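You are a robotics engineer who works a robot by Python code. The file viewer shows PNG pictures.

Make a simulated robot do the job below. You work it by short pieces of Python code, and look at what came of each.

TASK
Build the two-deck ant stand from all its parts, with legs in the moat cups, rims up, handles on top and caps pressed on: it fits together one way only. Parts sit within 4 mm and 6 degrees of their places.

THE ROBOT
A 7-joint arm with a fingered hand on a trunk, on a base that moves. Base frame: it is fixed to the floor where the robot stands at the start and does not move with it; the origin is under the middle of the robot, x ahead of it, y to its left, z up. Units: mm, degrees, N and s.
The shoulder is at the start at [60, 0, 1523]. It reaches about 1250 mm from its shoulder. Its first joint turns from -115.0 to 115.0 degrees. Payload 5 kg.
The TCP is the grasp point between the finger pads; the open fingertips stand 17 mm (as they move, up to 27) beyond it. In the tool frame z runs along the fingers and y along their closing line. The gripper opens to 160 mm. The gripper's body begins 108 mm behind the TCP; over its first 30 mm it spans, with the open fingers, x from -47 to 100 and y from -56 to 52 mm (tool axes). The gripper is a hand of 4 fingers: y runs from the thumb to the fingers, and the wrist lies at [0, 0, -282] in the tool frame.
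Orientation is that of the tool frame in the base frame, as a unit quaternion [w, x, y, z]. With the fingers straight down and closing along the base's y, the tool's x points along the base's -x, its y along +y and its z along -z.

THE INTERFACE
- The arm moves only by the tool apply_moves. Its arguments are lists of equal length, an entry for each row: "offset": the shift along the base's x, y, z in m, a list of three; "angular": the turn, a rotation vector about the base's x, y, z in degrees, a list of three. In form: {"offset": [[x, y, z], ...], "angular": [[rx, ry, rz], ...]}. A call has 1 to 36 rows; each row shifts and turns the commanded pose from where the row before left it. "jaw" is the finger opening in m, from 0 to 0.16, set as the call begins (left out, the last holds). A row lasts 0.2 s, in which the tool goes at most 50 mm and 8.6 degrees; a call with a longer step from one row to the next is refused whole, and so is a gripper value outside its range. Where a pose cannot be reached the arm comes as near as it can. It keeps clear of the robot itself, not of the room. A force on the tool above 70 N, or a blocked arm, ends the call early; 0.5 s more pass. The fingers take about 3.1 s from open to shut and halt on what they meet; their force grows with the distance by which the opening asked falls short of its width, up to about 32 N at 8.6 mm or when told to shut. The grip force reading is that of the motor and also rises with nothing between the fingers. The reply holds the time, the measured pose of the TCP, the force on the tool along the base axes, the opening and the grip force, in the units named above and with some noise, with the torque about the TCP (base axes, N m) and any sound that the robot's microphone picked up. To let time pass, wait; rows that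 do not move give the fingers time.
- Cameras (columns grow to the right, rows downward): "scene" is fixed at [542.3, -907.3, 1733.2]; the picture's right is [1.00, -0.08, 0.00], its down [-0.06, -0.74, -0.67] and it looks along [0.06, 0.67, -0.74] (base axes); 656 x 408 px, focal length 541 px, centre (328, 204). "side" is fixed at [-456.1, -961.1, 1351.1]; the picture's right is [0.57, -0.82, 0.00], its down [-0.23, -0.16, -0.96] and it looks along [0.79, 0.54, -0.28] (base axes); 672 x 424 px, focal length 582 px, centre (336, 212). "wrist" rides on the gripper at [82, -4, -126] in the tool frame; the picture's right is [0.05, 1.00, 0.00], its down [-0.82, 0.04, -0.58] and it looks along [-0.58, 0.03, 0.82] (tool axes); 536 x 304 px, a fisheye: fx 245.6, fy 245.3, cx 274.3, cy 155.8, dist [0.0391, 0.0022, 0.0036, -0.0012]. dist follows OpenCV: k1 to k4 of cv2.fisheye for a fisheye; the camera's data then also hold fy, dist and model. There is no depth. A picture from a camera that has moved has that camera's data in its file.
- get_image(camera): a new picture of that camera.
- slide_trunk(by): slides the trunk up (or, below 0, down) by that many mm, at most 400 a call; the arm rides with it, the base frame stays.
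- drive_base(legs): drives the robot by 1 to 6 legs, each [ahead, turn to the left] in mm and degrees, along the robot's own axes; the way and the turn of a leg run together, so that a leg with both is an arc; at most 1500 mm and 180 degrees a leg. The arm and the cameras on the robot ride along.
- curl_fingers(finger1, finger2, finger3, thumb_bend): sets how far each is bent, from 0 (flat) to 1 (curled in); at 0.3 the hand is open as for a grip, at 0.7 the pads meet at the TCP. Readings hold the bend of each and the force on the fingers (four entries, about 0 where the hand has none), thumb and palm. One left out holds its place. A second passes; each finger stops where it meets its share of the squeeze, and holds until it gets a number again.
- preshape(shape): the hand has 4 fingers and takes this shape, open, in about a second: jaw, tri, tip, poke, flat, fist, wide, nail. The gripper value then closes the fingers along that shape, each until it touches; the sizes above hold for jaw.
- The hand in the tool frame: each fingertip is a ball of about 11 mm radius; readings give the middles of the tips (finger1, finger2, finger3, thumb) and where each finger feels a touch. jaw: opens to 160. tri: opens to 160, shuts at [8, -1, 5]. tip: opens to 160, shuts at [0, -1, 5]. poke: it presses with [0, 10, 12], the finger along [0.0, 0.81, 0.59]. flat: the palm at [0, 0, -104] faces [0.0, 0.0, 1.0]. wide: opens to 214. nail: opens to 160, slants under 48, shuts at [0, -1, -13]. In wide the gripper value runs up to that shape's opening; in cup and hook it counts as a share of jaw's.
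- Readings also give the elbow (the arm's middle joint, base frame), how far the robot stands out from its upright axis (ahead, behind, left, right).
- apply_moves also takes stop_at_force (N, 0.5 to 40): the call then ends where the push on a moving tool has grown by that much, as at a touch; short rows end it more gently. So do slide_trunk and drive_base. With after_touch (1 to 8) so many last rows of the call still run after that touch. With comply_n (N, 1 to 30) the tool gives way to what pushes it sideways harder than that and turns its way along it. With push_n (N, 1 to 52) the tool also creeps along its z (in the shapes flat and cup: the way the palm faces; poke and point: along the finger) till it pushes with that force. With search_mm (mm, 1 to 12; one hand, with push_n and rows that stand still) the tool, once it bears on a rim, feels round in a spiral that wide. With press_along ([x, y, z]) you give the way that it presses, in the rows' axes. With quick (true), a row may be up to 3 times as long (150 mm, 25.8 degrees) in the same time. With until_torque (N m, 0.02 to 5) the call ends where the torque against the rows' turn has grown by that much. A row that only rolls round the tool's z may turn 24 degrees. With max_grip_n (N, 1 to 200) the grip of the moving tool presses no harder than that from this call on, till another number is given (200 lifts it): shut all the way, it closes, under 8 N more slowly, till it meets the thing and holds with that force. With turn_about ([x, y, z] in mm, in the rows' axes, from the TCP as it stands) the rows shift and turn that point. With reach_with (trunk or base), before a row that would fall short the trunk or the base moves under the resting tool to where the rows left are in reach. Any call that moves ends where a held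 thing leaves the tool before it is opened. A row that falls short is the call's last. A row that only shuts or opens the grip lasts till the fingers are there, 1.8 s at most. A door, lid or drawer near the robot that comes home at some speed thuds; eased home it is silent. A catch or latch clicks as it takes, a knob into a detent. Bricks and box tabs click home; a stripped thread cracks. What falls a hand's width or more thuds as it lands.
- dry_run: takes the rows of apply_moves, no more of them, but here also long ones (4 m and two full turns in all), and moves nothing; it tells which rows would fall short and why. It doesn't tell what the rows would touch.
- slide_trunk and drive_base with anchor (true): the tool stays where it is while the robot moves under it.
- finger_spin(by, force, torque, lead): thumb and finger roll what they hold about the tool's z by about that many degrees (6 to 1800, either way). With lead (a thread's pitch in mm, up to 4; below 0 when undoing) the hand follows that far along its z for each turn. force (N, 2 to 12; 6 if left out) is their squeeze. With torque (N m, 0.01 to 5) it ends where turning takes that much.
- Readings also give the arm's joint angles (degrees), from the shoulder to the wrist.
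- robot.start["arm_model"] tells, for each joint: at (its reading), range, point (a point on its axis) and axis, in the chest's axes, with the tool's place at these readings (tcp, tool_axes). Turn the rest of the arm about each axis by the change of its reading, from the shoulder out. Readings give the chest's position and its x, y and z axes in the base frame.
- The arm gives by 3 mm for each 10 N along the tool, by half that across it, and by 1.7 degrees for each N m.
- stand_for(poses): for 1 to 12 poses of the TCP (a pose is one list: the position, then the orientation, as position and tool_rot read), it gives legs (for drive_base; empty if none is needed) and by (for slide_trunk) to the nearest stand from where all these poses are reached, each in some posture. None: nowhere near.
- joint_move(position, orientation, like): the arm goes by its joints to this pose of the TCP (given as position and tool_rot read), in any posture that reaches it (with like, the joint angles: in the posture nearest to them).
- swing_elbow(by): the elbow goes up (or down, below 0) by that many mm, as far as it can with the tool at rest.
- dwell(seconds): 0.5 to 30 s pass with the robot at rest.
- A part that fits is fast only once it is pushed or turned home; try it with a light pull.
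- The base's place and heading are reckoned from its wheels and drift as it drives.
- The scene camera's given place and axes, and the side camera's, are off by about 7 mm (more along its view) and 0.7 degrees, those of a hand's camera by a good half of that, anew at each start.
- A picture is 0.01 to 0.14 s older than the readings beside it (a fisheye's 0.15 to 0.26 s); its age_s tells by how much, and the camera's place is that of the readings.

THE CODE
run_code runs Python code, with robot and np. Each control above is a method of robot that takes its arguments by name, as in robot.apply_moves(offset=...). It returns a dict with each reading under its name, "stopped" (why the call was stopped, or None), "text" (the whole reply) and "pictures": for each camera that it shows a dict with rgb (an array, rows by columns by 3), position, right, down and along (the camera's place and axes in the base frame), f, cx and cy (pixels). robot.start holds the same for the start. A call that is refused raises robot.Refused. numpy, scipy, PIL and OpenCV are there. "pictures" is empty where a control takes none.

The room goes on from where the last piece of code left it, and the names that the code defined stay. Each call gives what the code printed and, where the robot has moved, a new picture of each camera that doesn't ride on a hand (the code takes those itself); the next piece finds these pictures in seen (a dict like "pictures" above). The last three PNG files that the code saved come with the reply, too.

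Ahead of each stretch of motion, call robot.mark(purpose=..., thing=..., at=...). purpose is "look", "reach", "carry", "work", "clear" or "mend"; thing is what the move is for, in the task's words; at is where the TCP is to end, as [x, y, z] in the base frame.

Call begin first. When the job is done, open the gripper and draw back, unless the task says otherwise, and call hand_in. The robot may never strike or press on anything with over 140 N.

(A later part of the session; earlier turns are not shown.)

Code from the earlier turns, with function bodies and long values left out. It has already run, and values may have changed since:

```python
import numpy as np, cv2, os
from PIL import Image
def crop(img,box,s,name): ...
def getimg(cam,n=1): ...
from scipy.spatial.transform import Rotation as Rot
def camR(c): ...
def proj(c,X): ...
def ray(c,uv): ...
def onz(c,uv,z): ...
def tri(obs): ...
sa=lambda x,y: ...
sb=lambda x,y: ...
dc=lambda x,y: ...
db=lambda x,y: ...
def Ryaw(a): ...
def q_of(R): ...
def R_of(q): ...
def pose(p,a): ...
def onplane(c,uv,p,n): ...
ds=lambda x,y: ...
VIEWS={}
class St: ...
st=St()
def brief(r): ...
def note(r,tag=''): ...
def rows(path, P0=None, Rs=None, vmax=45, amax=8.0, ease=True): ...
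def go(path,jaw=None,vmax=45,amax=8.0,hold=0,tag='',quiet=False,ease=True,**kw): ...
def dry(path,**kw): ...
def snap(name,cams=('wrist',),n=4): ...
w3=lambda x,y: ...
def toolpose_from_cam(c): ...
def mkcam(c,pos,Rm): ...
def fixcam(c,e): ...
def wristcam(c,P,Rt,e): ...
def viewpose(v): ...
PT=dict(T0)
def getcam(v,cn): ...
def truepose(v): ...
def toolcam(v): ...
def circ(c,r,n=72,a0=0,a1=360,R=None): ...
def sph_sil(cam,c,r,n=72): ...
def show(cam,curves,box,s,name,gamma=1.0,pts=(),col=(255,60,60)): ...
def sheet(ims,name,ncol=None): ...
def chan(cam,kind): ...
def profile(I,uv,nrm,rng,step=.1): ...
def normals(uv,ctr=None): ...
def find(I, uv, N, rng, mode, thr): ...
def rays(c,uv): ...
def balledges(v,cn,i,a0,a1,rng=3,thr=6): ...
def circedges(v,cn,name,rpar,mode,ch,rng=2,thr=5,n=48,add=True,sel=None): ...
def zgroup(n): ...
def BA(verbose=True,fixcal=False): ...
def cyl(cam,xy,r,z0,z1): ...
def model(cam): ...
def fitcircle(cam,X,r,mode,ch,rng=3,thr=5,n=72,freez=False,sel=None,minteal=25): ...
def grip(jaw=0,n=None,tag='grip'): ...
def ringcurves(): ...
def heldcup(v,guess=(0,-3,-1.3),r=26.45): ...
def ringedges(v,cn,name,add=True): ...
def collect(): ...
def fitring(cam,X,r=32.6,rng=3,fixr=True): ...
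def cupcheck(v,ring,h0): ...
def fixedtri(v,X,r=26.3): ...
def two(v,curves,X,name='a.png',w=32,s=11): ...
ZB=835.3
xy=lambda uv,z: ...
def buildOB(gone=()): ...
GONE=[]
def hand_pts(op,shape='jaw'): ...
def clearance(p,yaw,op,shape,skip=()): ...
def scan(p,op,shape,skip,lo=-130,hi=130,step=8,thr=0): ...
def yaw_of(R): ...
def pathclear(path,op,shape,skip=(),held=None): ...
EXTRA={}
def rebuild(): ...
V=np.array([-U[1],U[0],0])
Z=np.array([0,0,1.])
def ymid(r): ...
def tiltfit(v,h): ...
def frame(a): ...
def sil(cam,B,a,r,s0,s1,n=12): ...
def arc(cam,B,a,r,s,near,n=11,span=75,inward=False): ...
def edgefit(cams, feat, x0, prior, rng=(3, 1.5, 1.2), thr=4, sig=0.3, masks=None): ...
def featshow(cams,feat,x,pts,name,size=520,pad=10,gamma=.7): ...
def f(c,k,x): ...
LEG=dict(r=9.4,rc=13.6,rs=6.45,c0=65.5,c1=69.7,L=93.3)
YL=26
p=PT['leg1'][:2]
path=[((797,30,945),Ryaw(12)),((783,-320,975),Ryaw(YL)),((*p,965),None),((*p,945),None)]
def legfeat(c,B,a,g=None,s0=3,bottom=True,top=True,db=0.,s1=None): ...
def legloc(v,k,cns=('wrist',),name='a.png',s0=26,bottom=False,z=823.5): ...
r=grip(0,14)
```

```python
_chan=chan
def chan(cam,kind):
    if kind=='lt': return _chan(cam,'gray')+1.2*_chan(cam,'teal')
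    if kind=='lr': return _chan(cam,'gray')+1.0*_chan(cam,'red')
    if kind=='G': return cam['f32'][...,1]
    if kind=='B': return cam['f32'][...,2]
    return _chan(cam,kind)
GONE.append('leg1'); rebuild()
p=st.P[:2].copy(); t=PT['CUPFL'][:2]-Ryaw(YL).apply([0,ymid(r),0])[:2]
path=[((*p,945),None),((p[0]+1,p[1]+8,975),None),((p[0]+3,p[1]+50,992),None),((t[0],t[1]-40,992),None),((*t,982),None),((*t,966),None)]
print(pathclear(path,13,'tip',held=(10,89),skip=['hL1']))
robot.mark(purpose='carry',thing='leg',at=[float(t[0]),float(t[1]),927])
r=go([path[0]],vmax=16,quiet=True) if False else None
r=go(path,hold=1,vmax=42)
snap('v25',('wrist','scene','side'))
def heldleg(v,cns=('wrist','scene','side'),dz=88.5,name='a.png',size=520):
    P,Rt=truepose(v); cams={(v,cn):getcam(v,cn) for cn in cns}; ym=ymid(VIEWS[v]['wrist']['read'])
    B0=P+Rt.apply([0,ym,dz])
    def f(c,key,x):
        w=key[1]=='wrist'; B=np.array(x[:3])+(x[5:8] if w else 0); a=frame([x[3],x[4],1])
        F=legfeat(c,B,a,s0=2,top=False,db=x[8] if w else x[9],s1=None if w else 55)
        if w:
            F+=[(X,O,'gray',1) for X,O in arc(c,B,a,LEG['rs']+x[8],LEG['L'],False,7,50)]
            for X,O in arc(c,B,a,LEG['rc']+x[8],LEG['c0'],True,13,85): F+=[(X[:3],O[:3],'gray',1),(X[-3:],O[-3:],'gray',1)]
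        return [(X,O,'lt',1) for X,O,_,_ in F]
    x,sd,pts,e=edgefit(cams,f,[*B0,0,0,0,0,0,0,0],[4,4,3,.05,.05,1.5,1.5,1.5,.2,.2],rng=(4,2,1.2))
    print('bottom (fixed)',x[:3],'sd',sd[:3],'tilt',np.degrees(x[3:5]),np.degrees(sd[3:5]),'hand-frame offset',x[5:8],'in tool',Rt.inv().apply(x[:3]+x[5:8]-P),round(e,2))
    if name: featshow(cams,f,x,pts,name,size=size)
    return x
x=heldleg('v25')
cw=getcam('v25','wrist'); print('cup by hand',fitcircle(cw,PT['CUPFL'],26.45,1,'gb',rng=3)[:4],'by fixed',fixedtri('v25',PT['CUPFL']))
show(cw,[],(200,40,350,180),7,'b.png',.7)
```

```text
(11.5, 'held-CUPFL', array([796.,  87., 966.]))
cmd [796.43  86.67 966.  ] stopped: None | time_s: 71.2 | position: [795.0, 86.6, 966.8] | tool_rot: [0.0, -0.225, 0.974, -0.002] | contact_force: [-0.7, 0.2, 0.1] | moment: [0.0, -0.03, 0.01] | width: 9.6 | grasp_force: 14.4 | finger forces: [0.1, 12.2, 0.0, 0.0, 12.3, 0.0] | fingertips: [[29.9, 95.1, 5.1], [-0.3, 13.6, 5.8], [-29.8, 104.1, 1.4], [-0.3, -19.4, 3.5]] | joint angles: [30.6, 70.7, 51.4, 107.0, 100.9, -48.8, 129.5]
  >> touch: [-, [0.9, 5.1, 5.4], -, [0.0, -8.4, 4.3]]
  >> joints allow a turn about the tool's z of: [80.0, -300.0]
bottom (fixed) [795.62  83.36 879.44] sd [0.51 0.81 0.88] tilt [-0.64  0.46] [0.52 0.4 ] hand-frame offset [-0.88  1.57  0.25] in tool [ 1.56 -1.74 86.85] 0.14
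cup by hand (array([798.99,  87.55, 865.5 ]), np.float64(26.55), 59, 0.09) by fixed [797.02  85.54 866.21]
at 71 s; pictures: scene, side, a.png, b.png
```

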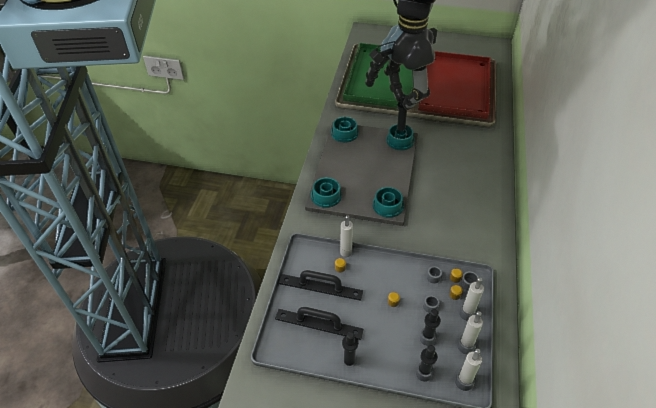

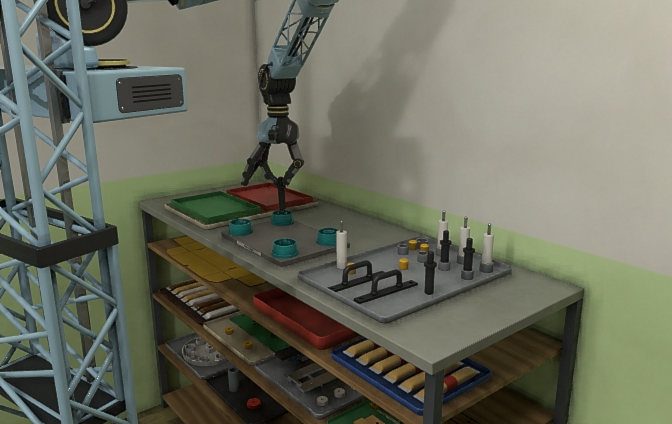

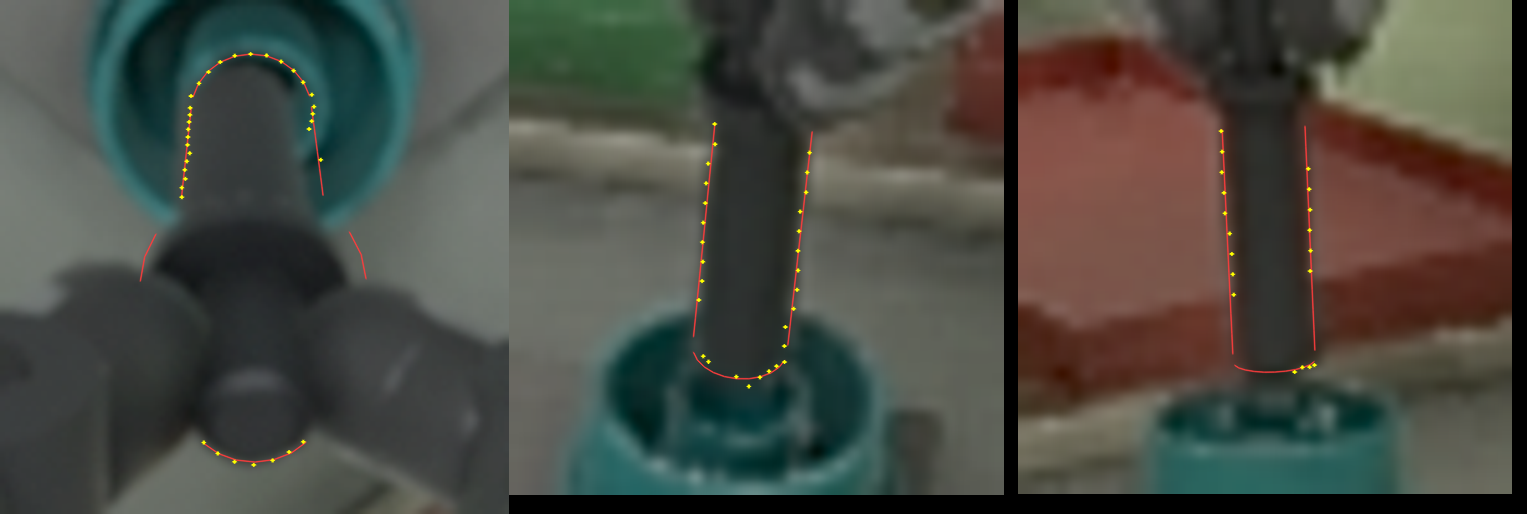

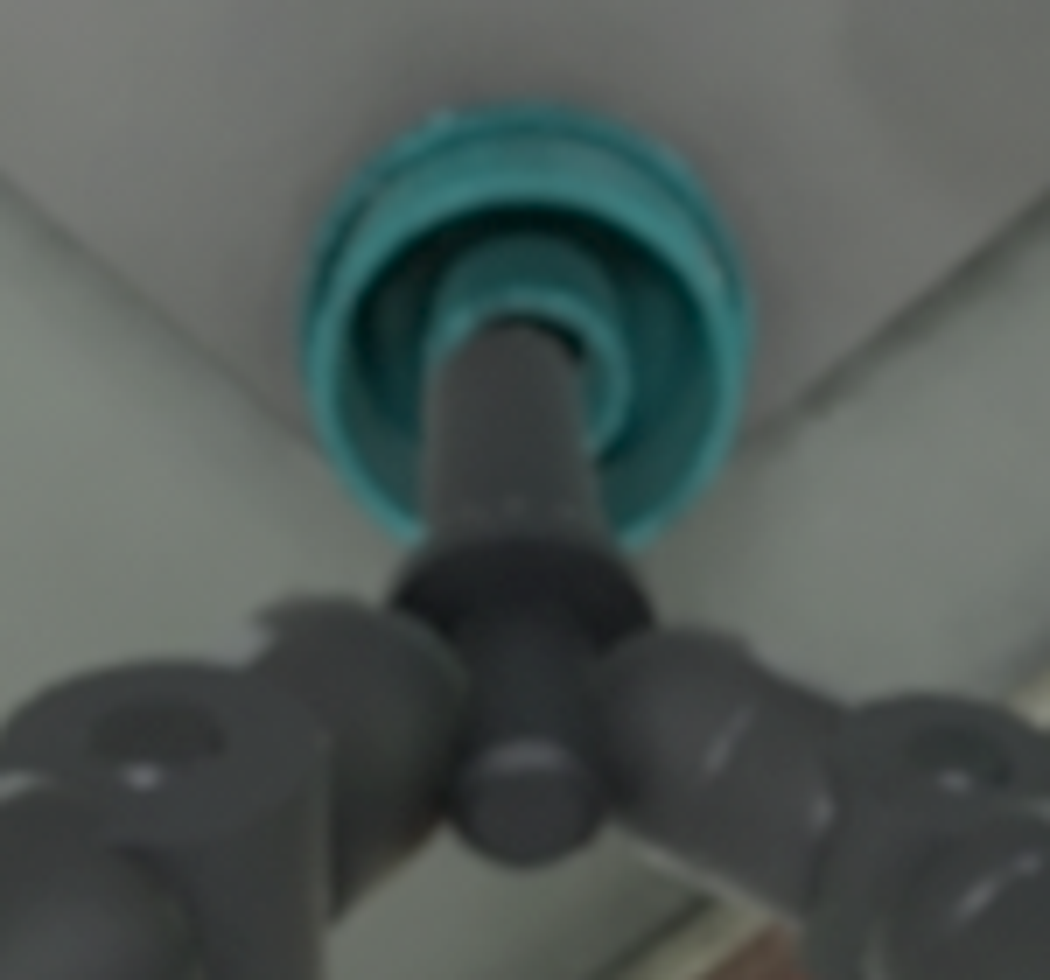

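```python
PT['CUPFL']=np.array([797.0,85.5,865.8])
def heldleg(v,cup,dz=88.5,name='a.png',size=520,y0=None):
    P,Rt=truepose(v); ym=ymid(VIEWS[v]['wrist']['read'])
    B0=P+Rt.apply([0,ym if y0 is None else y0,dz])
    cams={(v,cn):getcam(v,cn) for cn in('scene','side')}
    def f(c,key,x): return [(X,O,'lt' if key[1]=='scene' else 'gray',1) for X,O,_,_ in legfeat(c,np.array(x[:3]),frame([x[3],x[4],1]),s0=6,top=False,s1=56,bottom=key[1]=='scene')]
    x,sd,pts,e=edgefit(cams,f,[*B0,0,0],[4,4,1.5,.03,.03],rng=(3,2,1.2))
    print('fixed: bottom',x[:3],'sd',sd[:3],'tilt',np.degrees(x[3:5]),round(e,2),' cup-leg',PT[cup][:2]-x[:2])
    ct={(v,'wrist'):toolcam(v)}
    def g(c,key,y):
        B=np.array([y[0],y[1],dz+y[4]]); T=np.array([y[2],y[3],5]); a=frame(T-B)
        F=[(X,O,'teal',1) for X,O in sil(c,B,a,LEG['r'],3,38,10)+arc(c,B,a,LEG['r'],0,True,9,70)]
        F+=[(X,O,'gray',1) for X,O in arc(c,B,a,LEG['rs'],LEG['L'],False,7,50)]
        for X,O in arc(c,B,a,LEG['rc'],LEG['c0'],True,13,70): F+=[(X[:3],O[:3],'gray',1),(X[-3:],O[-3:],'gray',1)]
        return F
    y,sy,pw,e=edgefit(ct,g,[0,ym if y0 is None else y0,0,ym,0],[3,3,1,.7,.3],rng=(3,2,1.2),thr=3)
    Bw=P+Rt.apply([y[0],y[1],dz+y[4]]); cw=fitcircle(getcam(v,'wrist'),PT[cup],26.5,1,'gb',rng=3)
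    print('hand: in tool',y,'sd',sy,round(e,2),'bottom',Bw,'cup',cw[:3],' cup-leg',cw[0][:2]-Bw[:2])
    if name:
        featshow(cams,f,x,pts,'t1.png',size=size); featshow(ct,g,y,pw,'t2.png',size=size)
        sheet([np.array(Image.open('t1.png')),np.array(Image.open('t2.png'))],name,1); os.remove('t1.png'); os.remove('t2.png')
    return PT[cup][:2]-x[:2],cw[0][:2]-Bw[:2],x,y
o=heldleg('v25','CUPFL',y0=-3)
```

```text
fixed: bottom [796.33  83.57 880.52] sd [0.78 1.27 1.51] tilt [-1.98  0.11] 0.14  cup-leg [0.67 1.93]
hand: in tool [ 2.6  -5.   -0.32 -1.17 -0.1 ] sd [0.48 0.27 0.42 0.25 0.51] 0.29 bottom [795.24  81.53 878.16] cup (array([798.89,  87.5 , 865.8 ]), np.float64(26.52), 59)  cup-leg [3.65 5.96]
at 71 s; pictures: a.png
```

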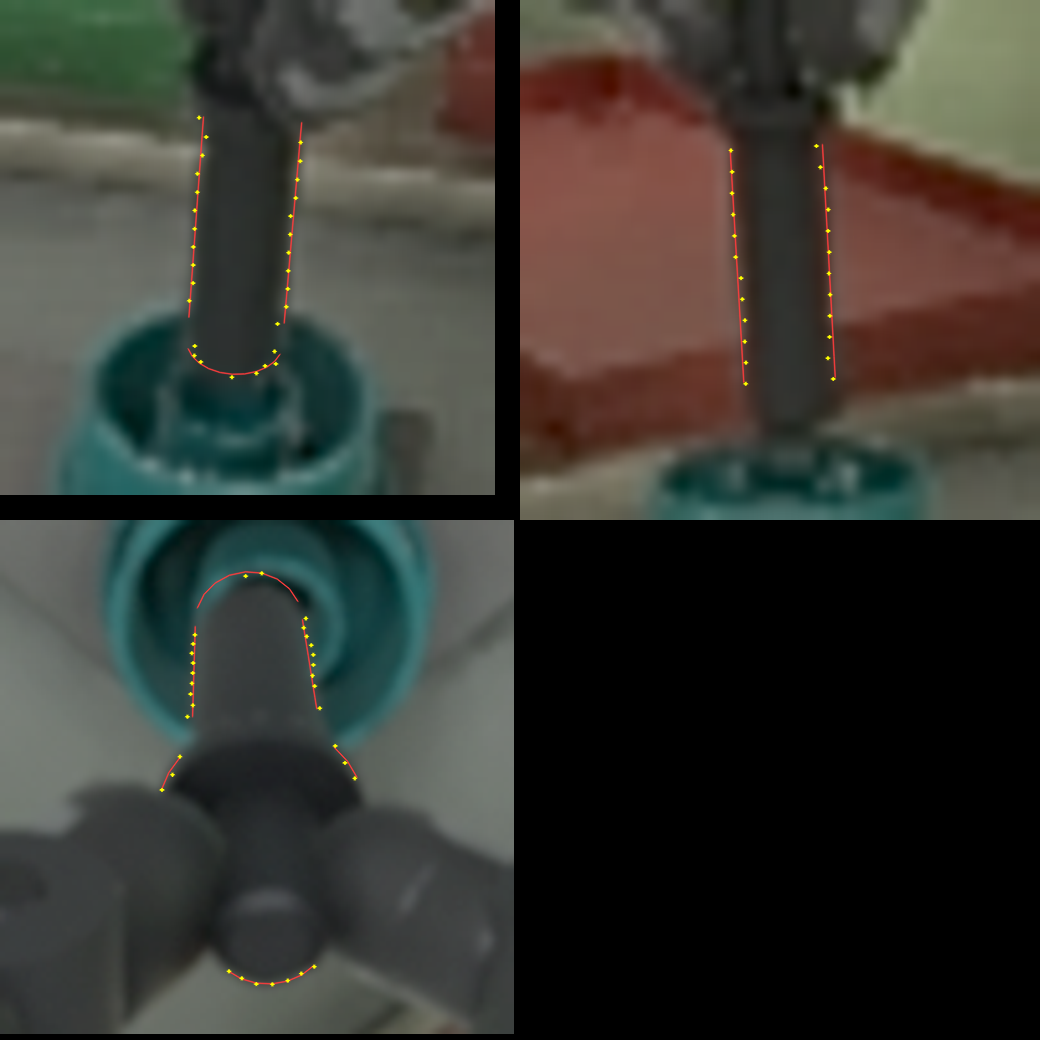

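```python
def enh(cam,lo=25,hi=110):
    c=dict(cam); c['rgb']=(np.clip((cam['f32']-lo)/(hi-lo),0,1)*255).astype(np.uint8); return c
snap('v25',('wrist','scene','side'),n=12)
ct=toolcam('v25'); X=onplane(ct,(272.9,86.1),np.array([0,0,88.5]),[0,0,1]); print(X)
ims=[show(enh(ct),[],(255,75,295,120),14,None)]
for bx,by in[(0,-3.2),(1.5,-2.2)]:
    B=np.array([bx,by,88.5]); a=frame(np.array([-.3,-1.2,5])-B)
    ims.append(show(enh(ct),[f[0] for f in sil(ct,B,a,9.4,0,45)+arc(ct,B,a,9.4,0,True,15,90)],(255,75,295,120),14,None))
sheet(ims,'a.png')
```

```text
[ 9.96 -3.92 88.5 ]
at 71 s; pictures: a.png
```

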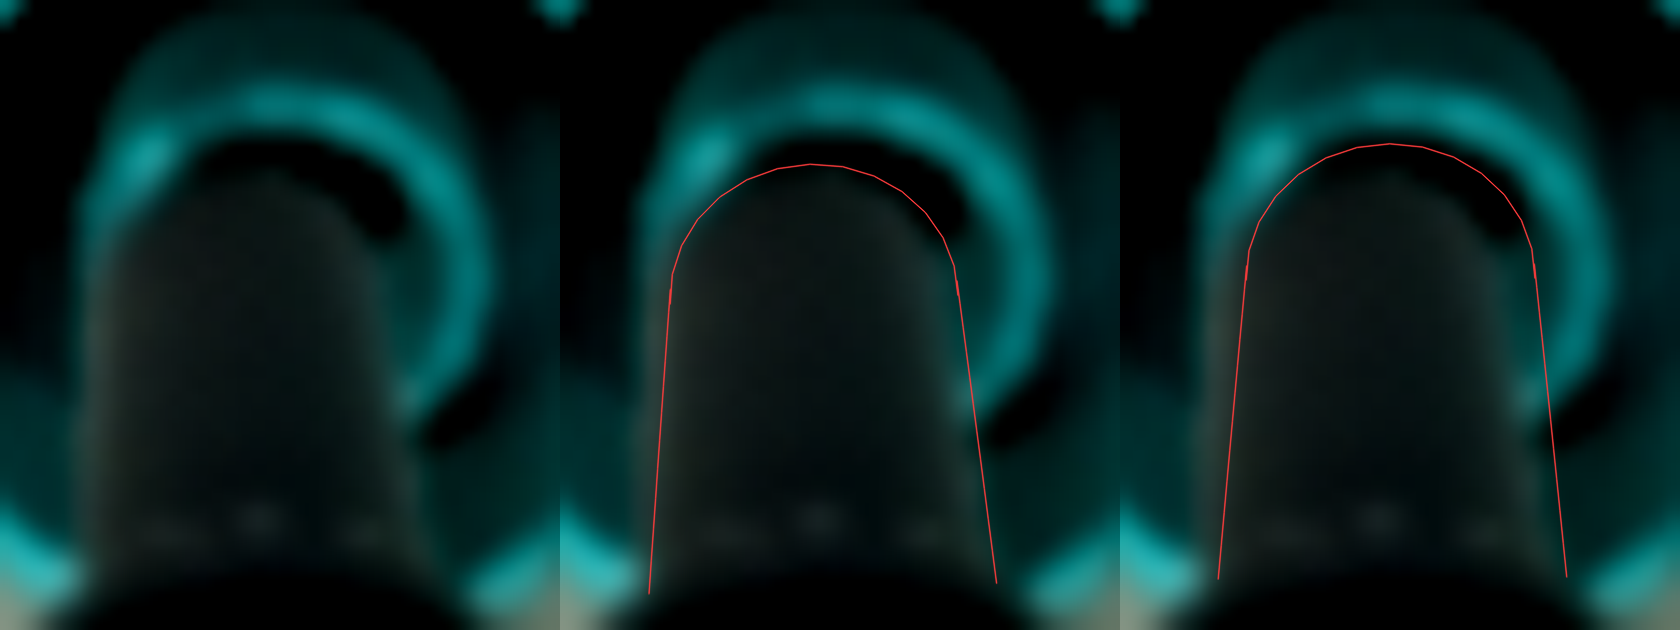

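```python
for v in('v4','v5'):
    c=getcam('v5','wrist'); c['f32']=VIEWS[v]['wrist']['f32']; print(v,fitcircle(c,PT['cupA'],26.3,1,'gb',rng=2)[:3],fitcircle(c,PT['cupB'],26.3,1,'gb',rng=2)[:3])
r=robot.dwell(seconds=0.5); note(r); brief(r)
snap('v26',('wrist','scene','side'),n=10)
o=heldleg('v26','CUPFL',y0=-3.5)
for v in('v25','v26'):
    c=getcam('v25','wrist'); c['f32']=VIEWS[v]['wrist']['f32']; print(v,fitcircle(c,PT['CUPFL'],26.5,1,'gb',rng=3)[:3])
ct=toolcam('v26'); show(enh(ct),[],(245,60,305,130),12,'b.png')
```

```text
v4 (array([ 549.09, -244.38,  853.17]), np.float64(25.71), 73) (array([ 698.33, -277.84,  853.28]), np.float64(25.67), 73)
v5 (array([ 549.02, -244.52,  853.17]), np.float64(25.72), 73) (array([ 697.77, -278.43,  853.28]), np.float64(25.6), 73)
stopped: None | time_s: 71.7 | position: [795.2, 86.5, 966.8] | tool_rot: [0.0, -0.225, 0.974, -0.001] | contact_force: [-0.8, 0.7, 0.0] | moment: [-0.01, 0.0, -0.02] | width: 9.6 | grasp_force: 14.6 | finger forces: [0.1, 12.3, 0.1, 0.0, 12.3, 0.0] | fingertips: [[29.9, 95.1, 5.1], [-0.3, 13.6, 5.8], [-29.8, 104.1, 1.4], [-0.3, -19.4, 3.5]] | joint angles: [30.7, 70.7, 51.4, 107.1, 100.9, -48.7, 129.5]
  >> mean force: [-0.16, -0.07, -0.37]
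  >> touch: [-, [1.1, 5.5, 5.8], -, [-0.1, -8.7, 3.4]]
fixed: bottom [796.6   83.46 879.87] sd [0.76 1.41 1.63] tilt [-2.19  0.13] 0.14  cup-leg [0.4  2.04]
hand: in tool [ 2.02 -5.08 -0.37 -1.18 -0.04] sd [0.45 0.26 0.36 0.25 0.43] 0.24 bottom [795.95  81.71 878.06] cup (array([799.17,  86.79, 865.8 ]), np.float64(26.47), 57)  cup-leg [3.22 5.08]
v25 (array([798.91,  87.51, 865.8 ]), np.float64(26.52), 59)
v26 (array([799.03,  86.78, 865.8 ]), np.float64(26.48), 57)
at 72 s; pictures: scene, side, a.png, b.png
```

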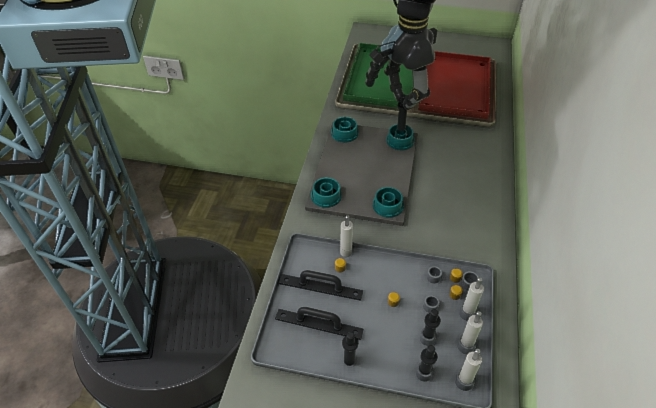

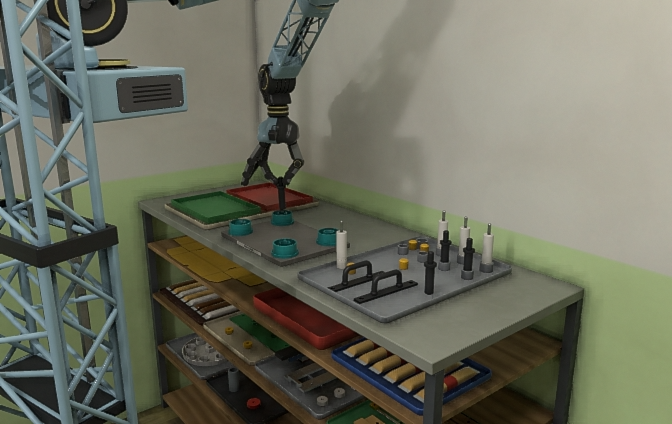

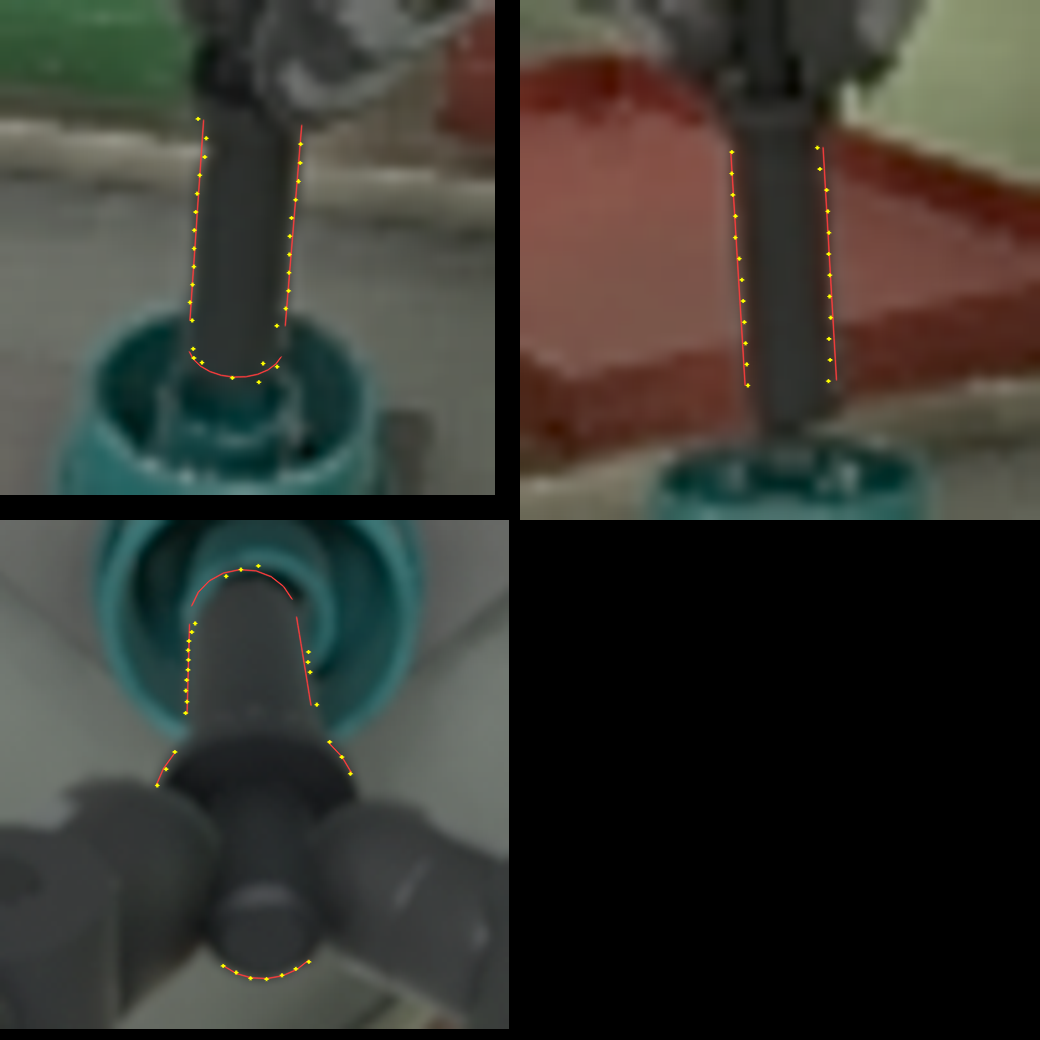

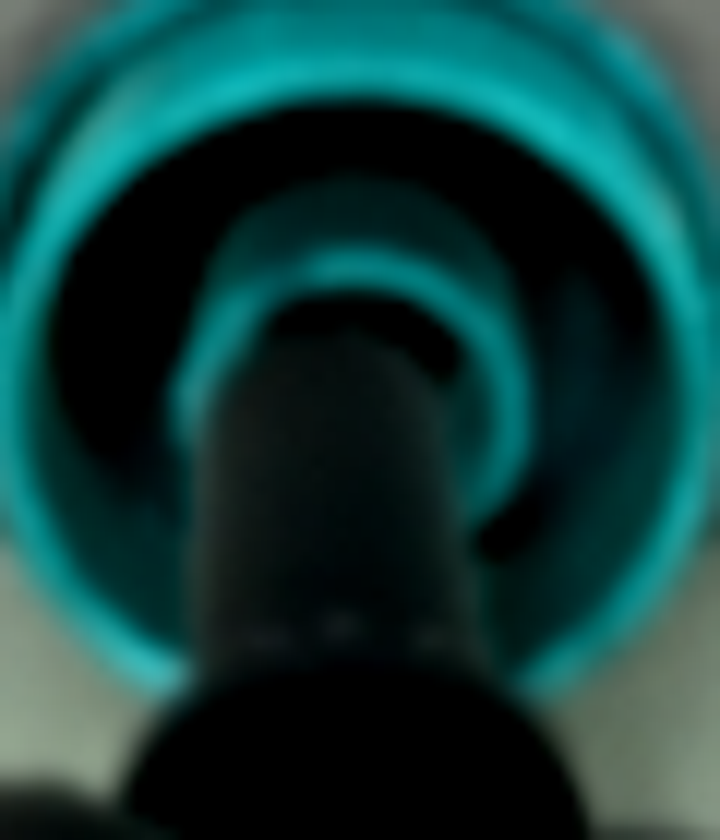

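```python
d=np.array([1.3,3.0,0])
r=go([(st.P+d-4*Z,None),(st.P+d-46*Z,None)],vmax=4.6,ease=False,stop_at_force=3)
snap('v27',('wrist','scene','side'))
two('v27',[],[797,85,890],'a.png',w=30,s=11); show(enh(toolcam('v27'),15,140),[],(225,50,325,170),8,'b.png')
```

```text
cmd [797.7  90.2 928.7] stopped: stopped in row 11: the force on the tool changed by as much as was asked; the commanded pose now lies on the row's line, as far along as the tool got | time_s: 74.4 | position: [797.7, 90.2, 928.7] | tool_rot: [0.0, -0.225, 0.974, -0.001] | contact_force: [0.9, 0.4, 1.2] | moment: [0.0, -0.01, -0.01] | width: 9.8 | grasp_force: 13.7 | finger forces: [0.0, 13.8, 0.0, 0.1, 13.8, 0.1] | fingertips: [[29.9, 95.1, 5.1], [-0.3, 13.6, 5.8], [-29.8, 104.1, 1.4], [-0.3, -19.4, 3.5]] | joint angles: [28.9, 73.6, 48.8, 105.1, 98.4, -46.9, 130.7]
  >> touch: [-, [0.9, 4.8, 6.5], -, [0.4, -8.8, 3.6]]
  >> joints allow a turn about the tool's z of: [40.0, -300.0]
  >> stopped in row 11: the force on the tool changed by as much as was asked; the commanded pose now lies on the row's line, as far along as the tool got
at 74 s; pictures: scene, side, a.png, b.png
```

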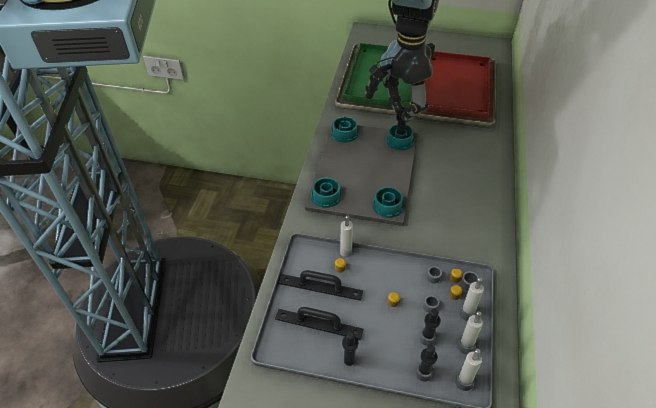

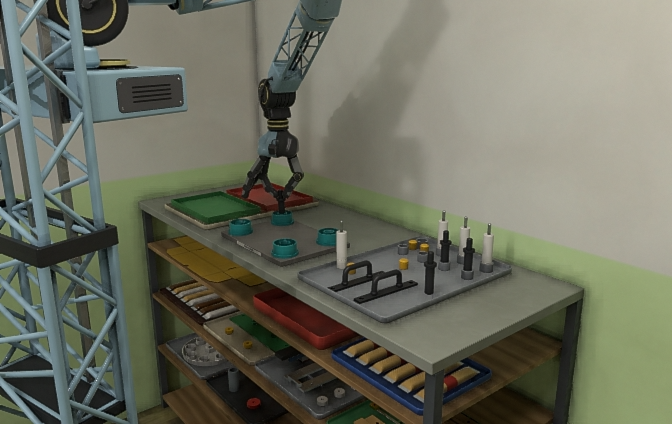

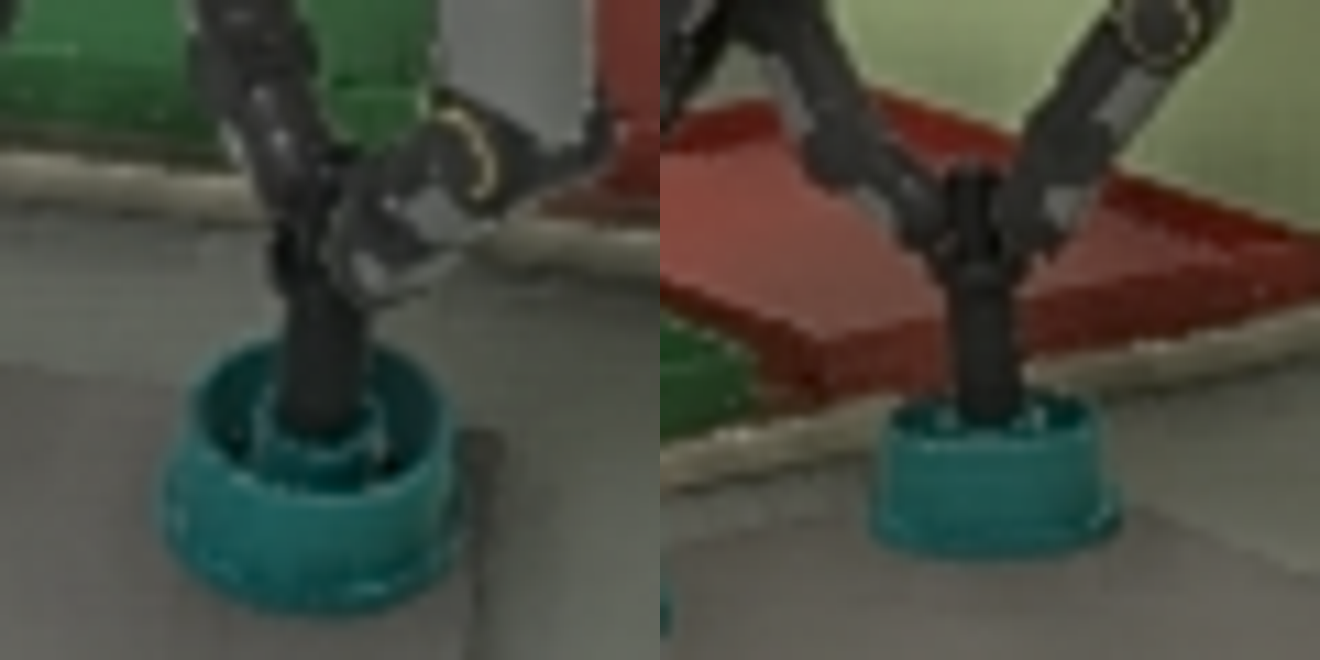

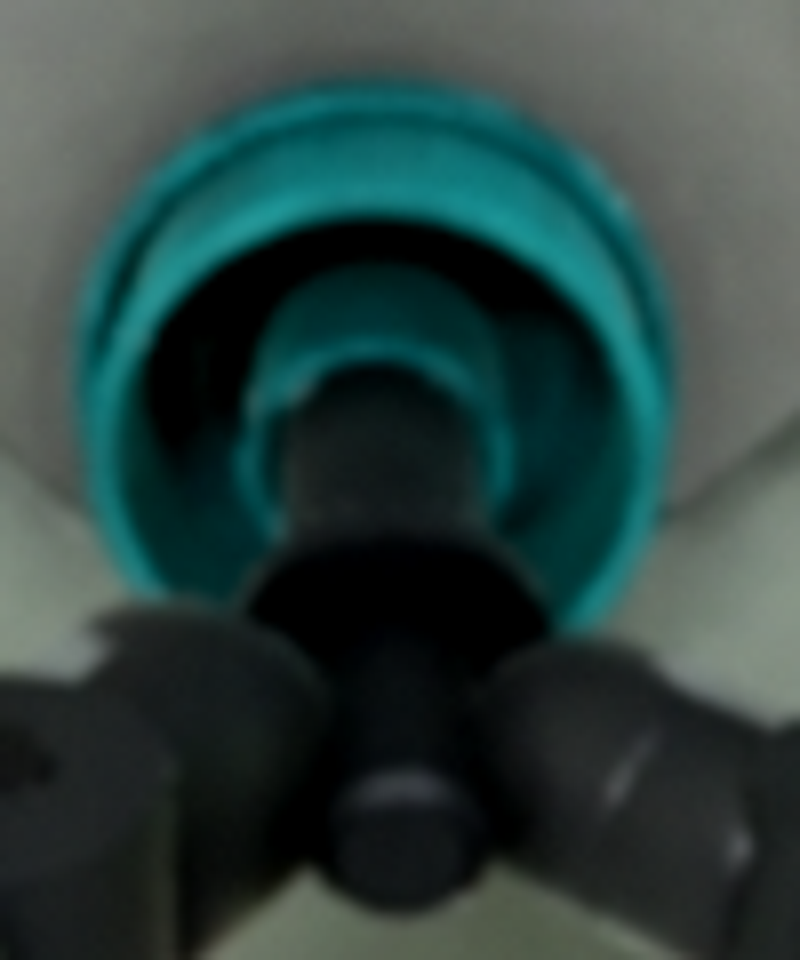

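```python
def legob(p): return [(np.array(p[:2]),13.8,ZB,910),(np.array(p[:2]),6.5,ZB,934)]
EXTRA['LEGFL']=legob(PT['CUPFL']); rebuild()
PT['leg2'][:2]=[761,-443.8]; PT['leg3'][:2]=[741.2,-510]
p=PT['leg2'][:2]
robot.mark(purpose='clear',thing='leg',at=[798,90,965])
r=grip(34)
robot.mark(purpose='reach',thing='leg',at=[float(p[0]),float(p[1]),912])
path=[((797.7,90.2,965),None),((795,60,980),None),((p[0]+3,p[1]+45,975),None),((*p,962),None),((*p,945),None)]
print(pathclear(path,34,'tip',skip=['LEGFL']))
r=go(path,hold=1)
snap('v28',('wrist','scene','side'))
a=legloc('v28','leg2'); print(truepose('v28')[0])
two('v28',[],[797,85,890],'b.png',w=30,s=11)
```

```text
stopped: None | time_s: 76.1 | position: [797.7, 90.3, 928.4] | tool_rot: [0.0, -0.225, 0.974, -0.001] | contact_force: [-0.7, 1.4, -0.5] | moment: [-0.03, -0.02, -0.01] | width: 33.7 | grasp_force: 0.1 | finger forces: [0.0, 0.0, 0.1, 0.0, 0.0, 0.0] | fingertips: [[30.3, 124.4, -14.4], [-0.1, 26.3, 6.3], [-30.7, 117.3, -8.2], [0.0, -31.1, 4.9]] | joint angles: [28.8, 73.7, 48.8, 105.1, 98.4, -46.9, 130.7]
  >> mean force: [0.11, -0.06, 0.68]
  >> joints allow a turn about the tool's z of: [40.0, -300.0]
(19.1, 'leg2', array([ 761., -444.,  945.]))
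cmd [ 761.  -443.8  945. ] stopped: None | time_s: 80.0 | position: [757.7, -445.1, 944.7] | tool_rot: [0.0, -0.225, 0.974, -0.001] | contact_force: [0.9, 0.7, 0.0] | moment: [0.01, 0.02, -0.02] | width: 33.8 | grasp_force: 0.2 | finger forces: [0.1, 0.0, 0.1, 0.1, 0.0, 0.0] | fingertips: [[30.0, 124.8, -14.8], [-0.1, 26.3, 6.3], [-30.3, 123.9, -15.4], [0.0, -31.1, 4.9]] | joint angles: [68.9, 75.5, 49.1, 88.0, 110.4, -51.4, 70.4]
  >> joints allow a turn about the tool's z of: [130.0, -240.0]
leg2 ('wrist',) [ 762.16 -444.05    0.09] sd [0.19 0.14 0.09] 0.2 prior [ 761.  -443.8]
[ 758.83 -445.3   944.68]
at 80 s; pictures: scene, side, a.png, b.png
```

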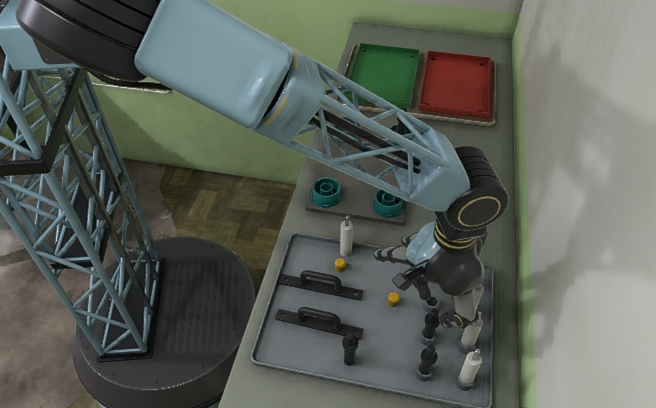

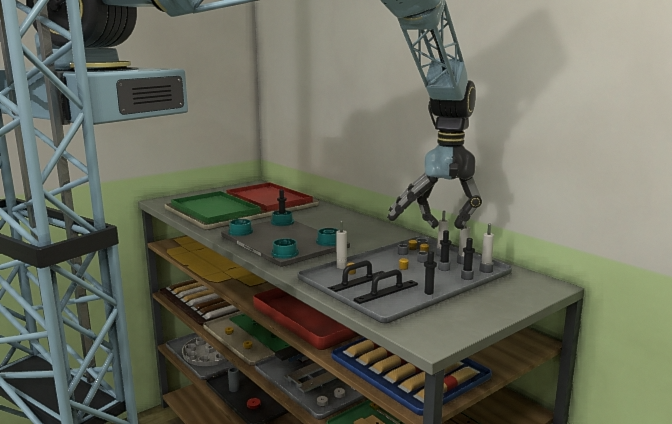

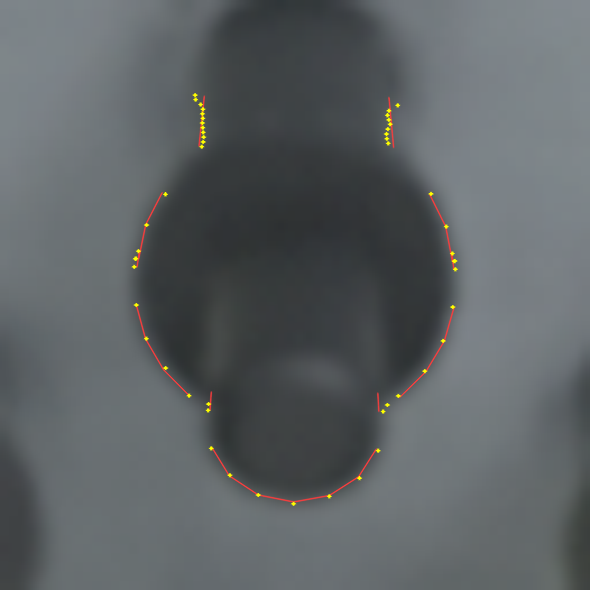

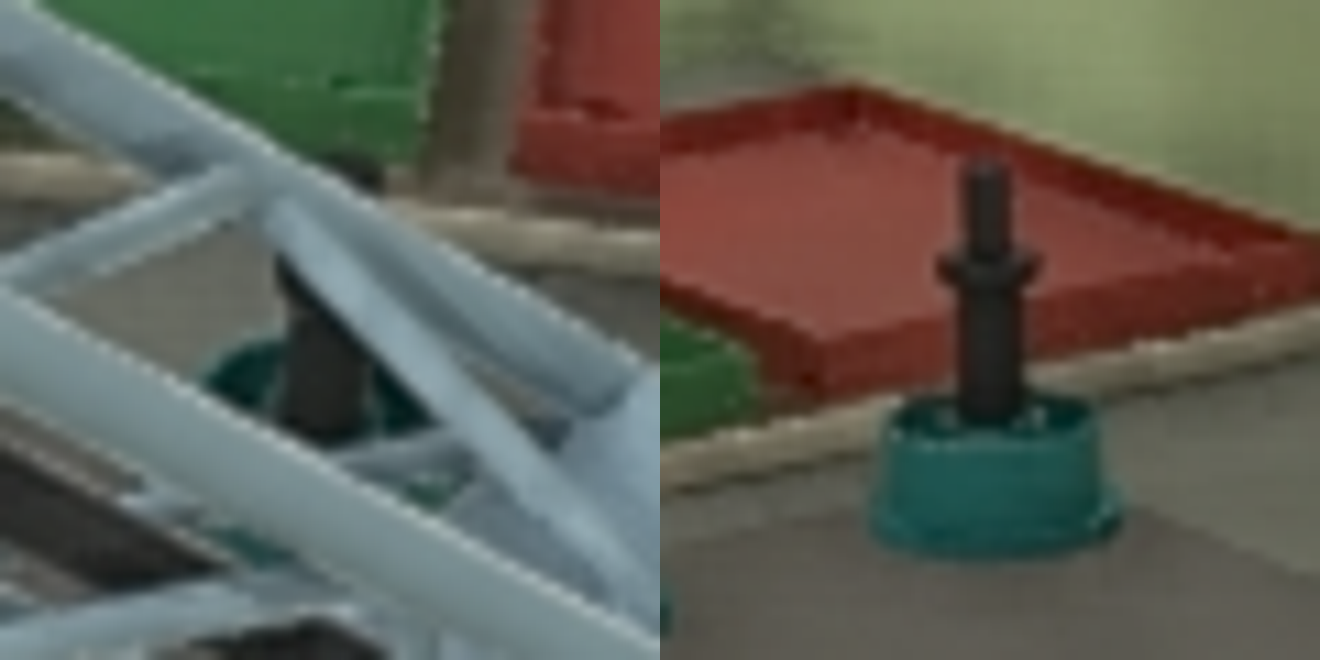

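```python
r=go([((763.7,-442.7,912.5),None)],vmax=18)
r=grip(0,14)
def inhand_leg(v,dz,name='a.png'):
    ym=ymid(VIEWS[v]['wrist']['read']); ct={(v,'wrist'):toolcam(v)}
    def g(c,key,y):
        B=np.array([y[0],y[1],dz]); T=np.array([y[2],y[3],5]); a=frame(T-B)
        F=[(X,O,'gray',1) for X,O in sil(c,B,a,LEG['r']+y[4],3,40,12)+arc(c,B,a,LEG['r']+y[4],0,True,11,75)]
        F+=[(X,O,'gray',1) for X,O in arc(c,B,a,LEG['rs'],LEG['L'],False,7,50)]
        for X,O in arc(c,B,a,LEG['rc'],LEG['c0'],True,13,70): F+=[(X[:3],O[:3],'gray',1),(X[-3:],O[-3:],'gray',1)]
        return F
    y,sy,pw,e=edgefit(ct,g,[0,ym-1,0,ym,0],[3,3,1,.7,.2],rng=(5,2,1.2),thr=4)
    print('in tool: foot',y[:2],'grip',y[2:4],'db',round(y[4],2),'sd',sy,round(e,2))
    if name: featshow(ct,g,y,pw,name,size=600)
    return np.array([y[0],y[1],dz])
if 7<r['width']<13:
    zg=r['position'][2]; GONE.append('leg2'); rebuild(); p=st.P[:2].copy()
    robot.mark(purpose='carry',thing='leg',at=[663,125,928])
    r=go([((*p,945),None),((p[0]-3,p[1]+12,990),None)],vmax=30)
    snap('v29'); foot=inhand_leg('v29',zg-823.5)
```

```text
cmd [ 763.7 -442.7  912.5] stopped: None | time_s: 80.8 | position: [761.7, -444.1, 911.5] | tool_rot: [0.0, -0.225, 0.974, -0.001] | contact_force: [-0.6, 0.0, 0.2] | moment: [0.01, 0.02, 0.0] | width: 33.8 | grasp_force: 0.0 | finger forces: [0.0, 0.0, 0.1, 0.1, 0.1, 0.0] | fingertips: [[30.0, 124.8, -14.8], [-0.1, 26.3, 6.3], [-30.3, 123.9, -15.4], [0.0, -31.1, 4.9]] | joint angles: [67.8, 78.0, 47.6, 86.1, 109.2, -49.9, 70.6]
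  >> joints allow a turn about the tool's z of: [130.0, -240.0]
stopped: None | time_s: 82.7 | position: [761.3, -443.6, 911.3] | tool_rot: [0.0, -0.225, 0.974, 0.002] | contact_force: [-0.6, 1.7, 0.4] | moment: [0.15, 0.08, -0.01] | width: 10.6 | grasp_force: 13.5 | finger forces: [0.0, 12.8, 0.1, 0.1, 10.9, 0.0] | fingertips: [[29.9, 111.4, -3.7], [-0.3, 14.8, 6.4], [-30.2, 111.0, -3.1], [-0.1, -16.9, 3.9]] | joint angles: [67.8, 78.1, 47.7, 86.0, 109.4, -50.1, 70.4]
  >> mean force: [-0.15, 0.54, 0.22]
  >> touch: [-, [1.4, 12.2, 14.8], -, [-0.1, -6.7, 4.2]]
  >> joints allow a turn about the tool's z of: [130.0, -240.0]
cmd [ 760.7 -430.7  990. ] stopped: None | time_s: 83.9 | position: [758.4, -430.5, 987.8] | tool_rot: [0.0, -0.226, 0.974, -0.001] | contact_force: [-0.4, 0.2, 0.6] | moment: [0.01, 0.03, -0.01] | width: 10.7 | grasp_force: 13.8 | finger forces: [0.0, 12.5, 0.1, 0.0, 11.7, 0.0] | fingertips: [[29.9, 94.8, 5.0], [-0.3, 14.8, 6.4], [-30.3, 93.9, 3.8], [-0.4, -17.1, 3.2]] | joint angles: [69.5, 71.3, 50.6, 91.4, 112.5, -52.5, 71.5]
  >> touch: [-, [0.6, 7.9, 7.4], -, [0.2, -6.5, 3.9]]
  >> joints allow a turn about the tool's z of: [130.0, -240.0]
in tool: foot [-0.57 -6.24] grip [-0.92  0.67] db 0.2 sd [0.36 0.14 0.18 0.27 0.1 ] 0.1
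at 84 s; pictures: scene, side, a.png
```

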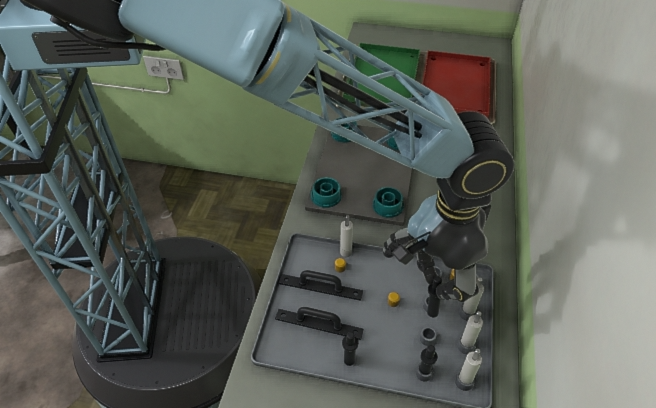

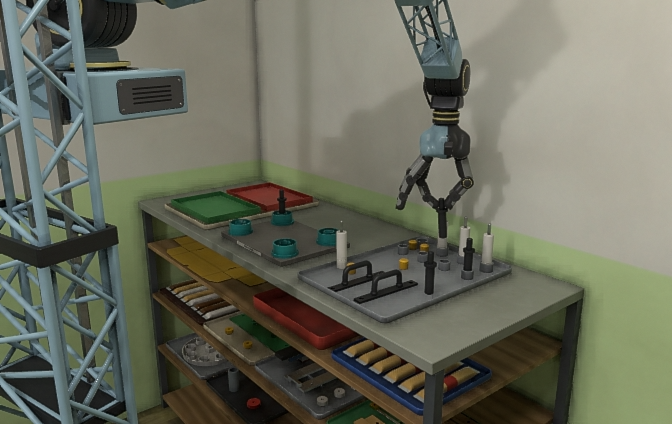

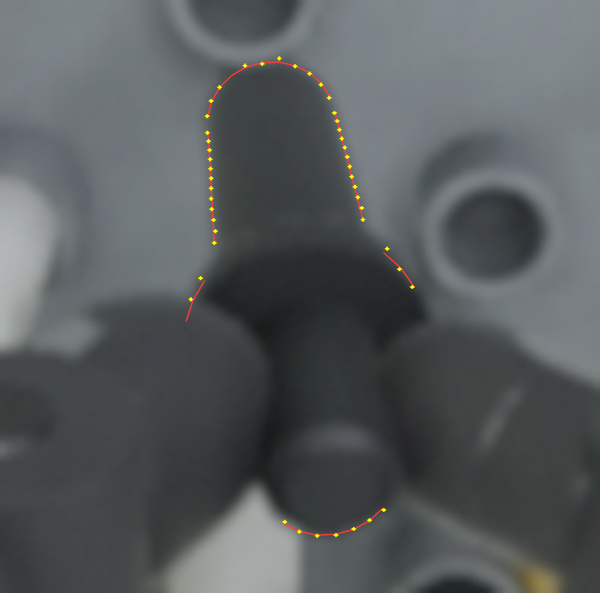

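```python
def upright(axis_tool,yaw):
    a=frame(axis_tool); v=np.cross(a,[0,0,1.]); ang=np.arctan2(np.linalg.norm(v),a[2])
    return Ryaw(yaw)*Rot.from_rotvec(v/np.linalg.norm(v)*ang)
RL=upright([0.2,-6.8,82.8],YL); print(RL.apply(frame([0.2,-6.8,82.8])),RL.apply(foot))
aimNL=PT['CUPNL'][:2]+0.7*V[:2]
t=aimNL+[2.0,1.0]-RL.apply(foot)[:2]
path=[((t[0]+12,t[1]-60,990),RL),((*t,980),None),((*t,966),None)]
r=go(path,hold=2)
snap('v30',('wrist','scene','side'),n=8)
def hover_leg(v,cup,foot,grip_xy,name='a.png'):
    P,Rt=truepose(v); B0=P+Rt.apply(foot); a0=Rt.apply(frame(np.r_[grip_xy,5]-foot))
    cams={(v,cn):getcam(v,cn) for cn in('scene','side')}
    def f(c,key,x): return [(X,O,'lt' if key[1]=='scene' else 'gray',1) for X,O,_,_ in legfeat(c,np.array(x[:3]),frame([x[3],x[4],1]),s0=6,top=False,s1=56,bottom=key[1]=='scene')]
    x,sd,pts,e=edgefit(cams,f,[*B0,a0[0],a0[1]],[3,3,1.5,.015,.015],rng=(3,2,1.2))
    print('fixed: foot',x[:3],'sd',sd[:3],'tilt',np.degrees(x[3:5]),round(e,2),' cup-leg',PT[cup][:2]-x[:2])
    cw=fitcircle(getcam(v,'wrist'),PT[cup],26.5,1,'gb',rng=4)
    print('hand: foot',B0,'cup',cw[:3],' cup-leg',cw[0][:2]-B0[:2])
    featshow(cams,f,x,pts,name,size=500)
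    c=enh(getcam(v,'wrist')); m=proj(c,B0)[0]; cv=[q[0] for q in sil(c,B0,a0,9.4,0,45)+arc(c,B0,a0,9.4,0,True,15,90)]
    box=(m[0]-24,m[1]-24,m[0]+24,m[1]+30); sheet([show(c,[],box,12,None),show(c,cv,box,12,None)],'b.png')
hover_leg('v30','CUPNL',foot,[-.9,.67])
```

```text
[-0.  0. -1.] [  0.28   1.21 -88.01]
cmd [664.78 124.34 966.  ] stopped: None | time_s: 87.4 | position: [662.0, 125.8, 965.0] | tool_rot: [-0.007, -0.225, 0.974, 0.04] | contact_force: [-0.3, 0.2, 0.2] | moment: [0.0, -0.05, -0.01] | width: 10.6 | grasp_force: 14.2 | finger forces: [0.1, 12.3, 0.1, 0.0, 11.8, 0.0] | fingertips: [[29.9, 94.8, 5.0], [-0.3, 14.8, 6.4], [-30.3, 93.9, 3.8], [-0.4, -17.1, 3.2]] | joint angles: [32.0, 68.0, 50.8, 124.1, 91.8, -41.8, 146.4]
  >> mean force: [0.29, 0.08, -0.56]
  >> touch: [-, [1.5, 6.3, 6.0], -, [0.3, -7.1, 4.7]]
  >> joints allow a turn about the tool's z of: [80.0, -310.0]
fixed: foot [661.41 124.29 878.02] sd [0.53 0.79 1.3 ] tilt [-0.66  0.06] 0.06  cup-leg [ 1.45 -0.42]
hand: foot [662.84 126.37 877.17] cup (array([665.22, 126.72, 865.99]), np.float64(26.46), 60)  cup-leg [2.38 0.35]
at 87 s; pictures: scene, side, a.png, b.png
```

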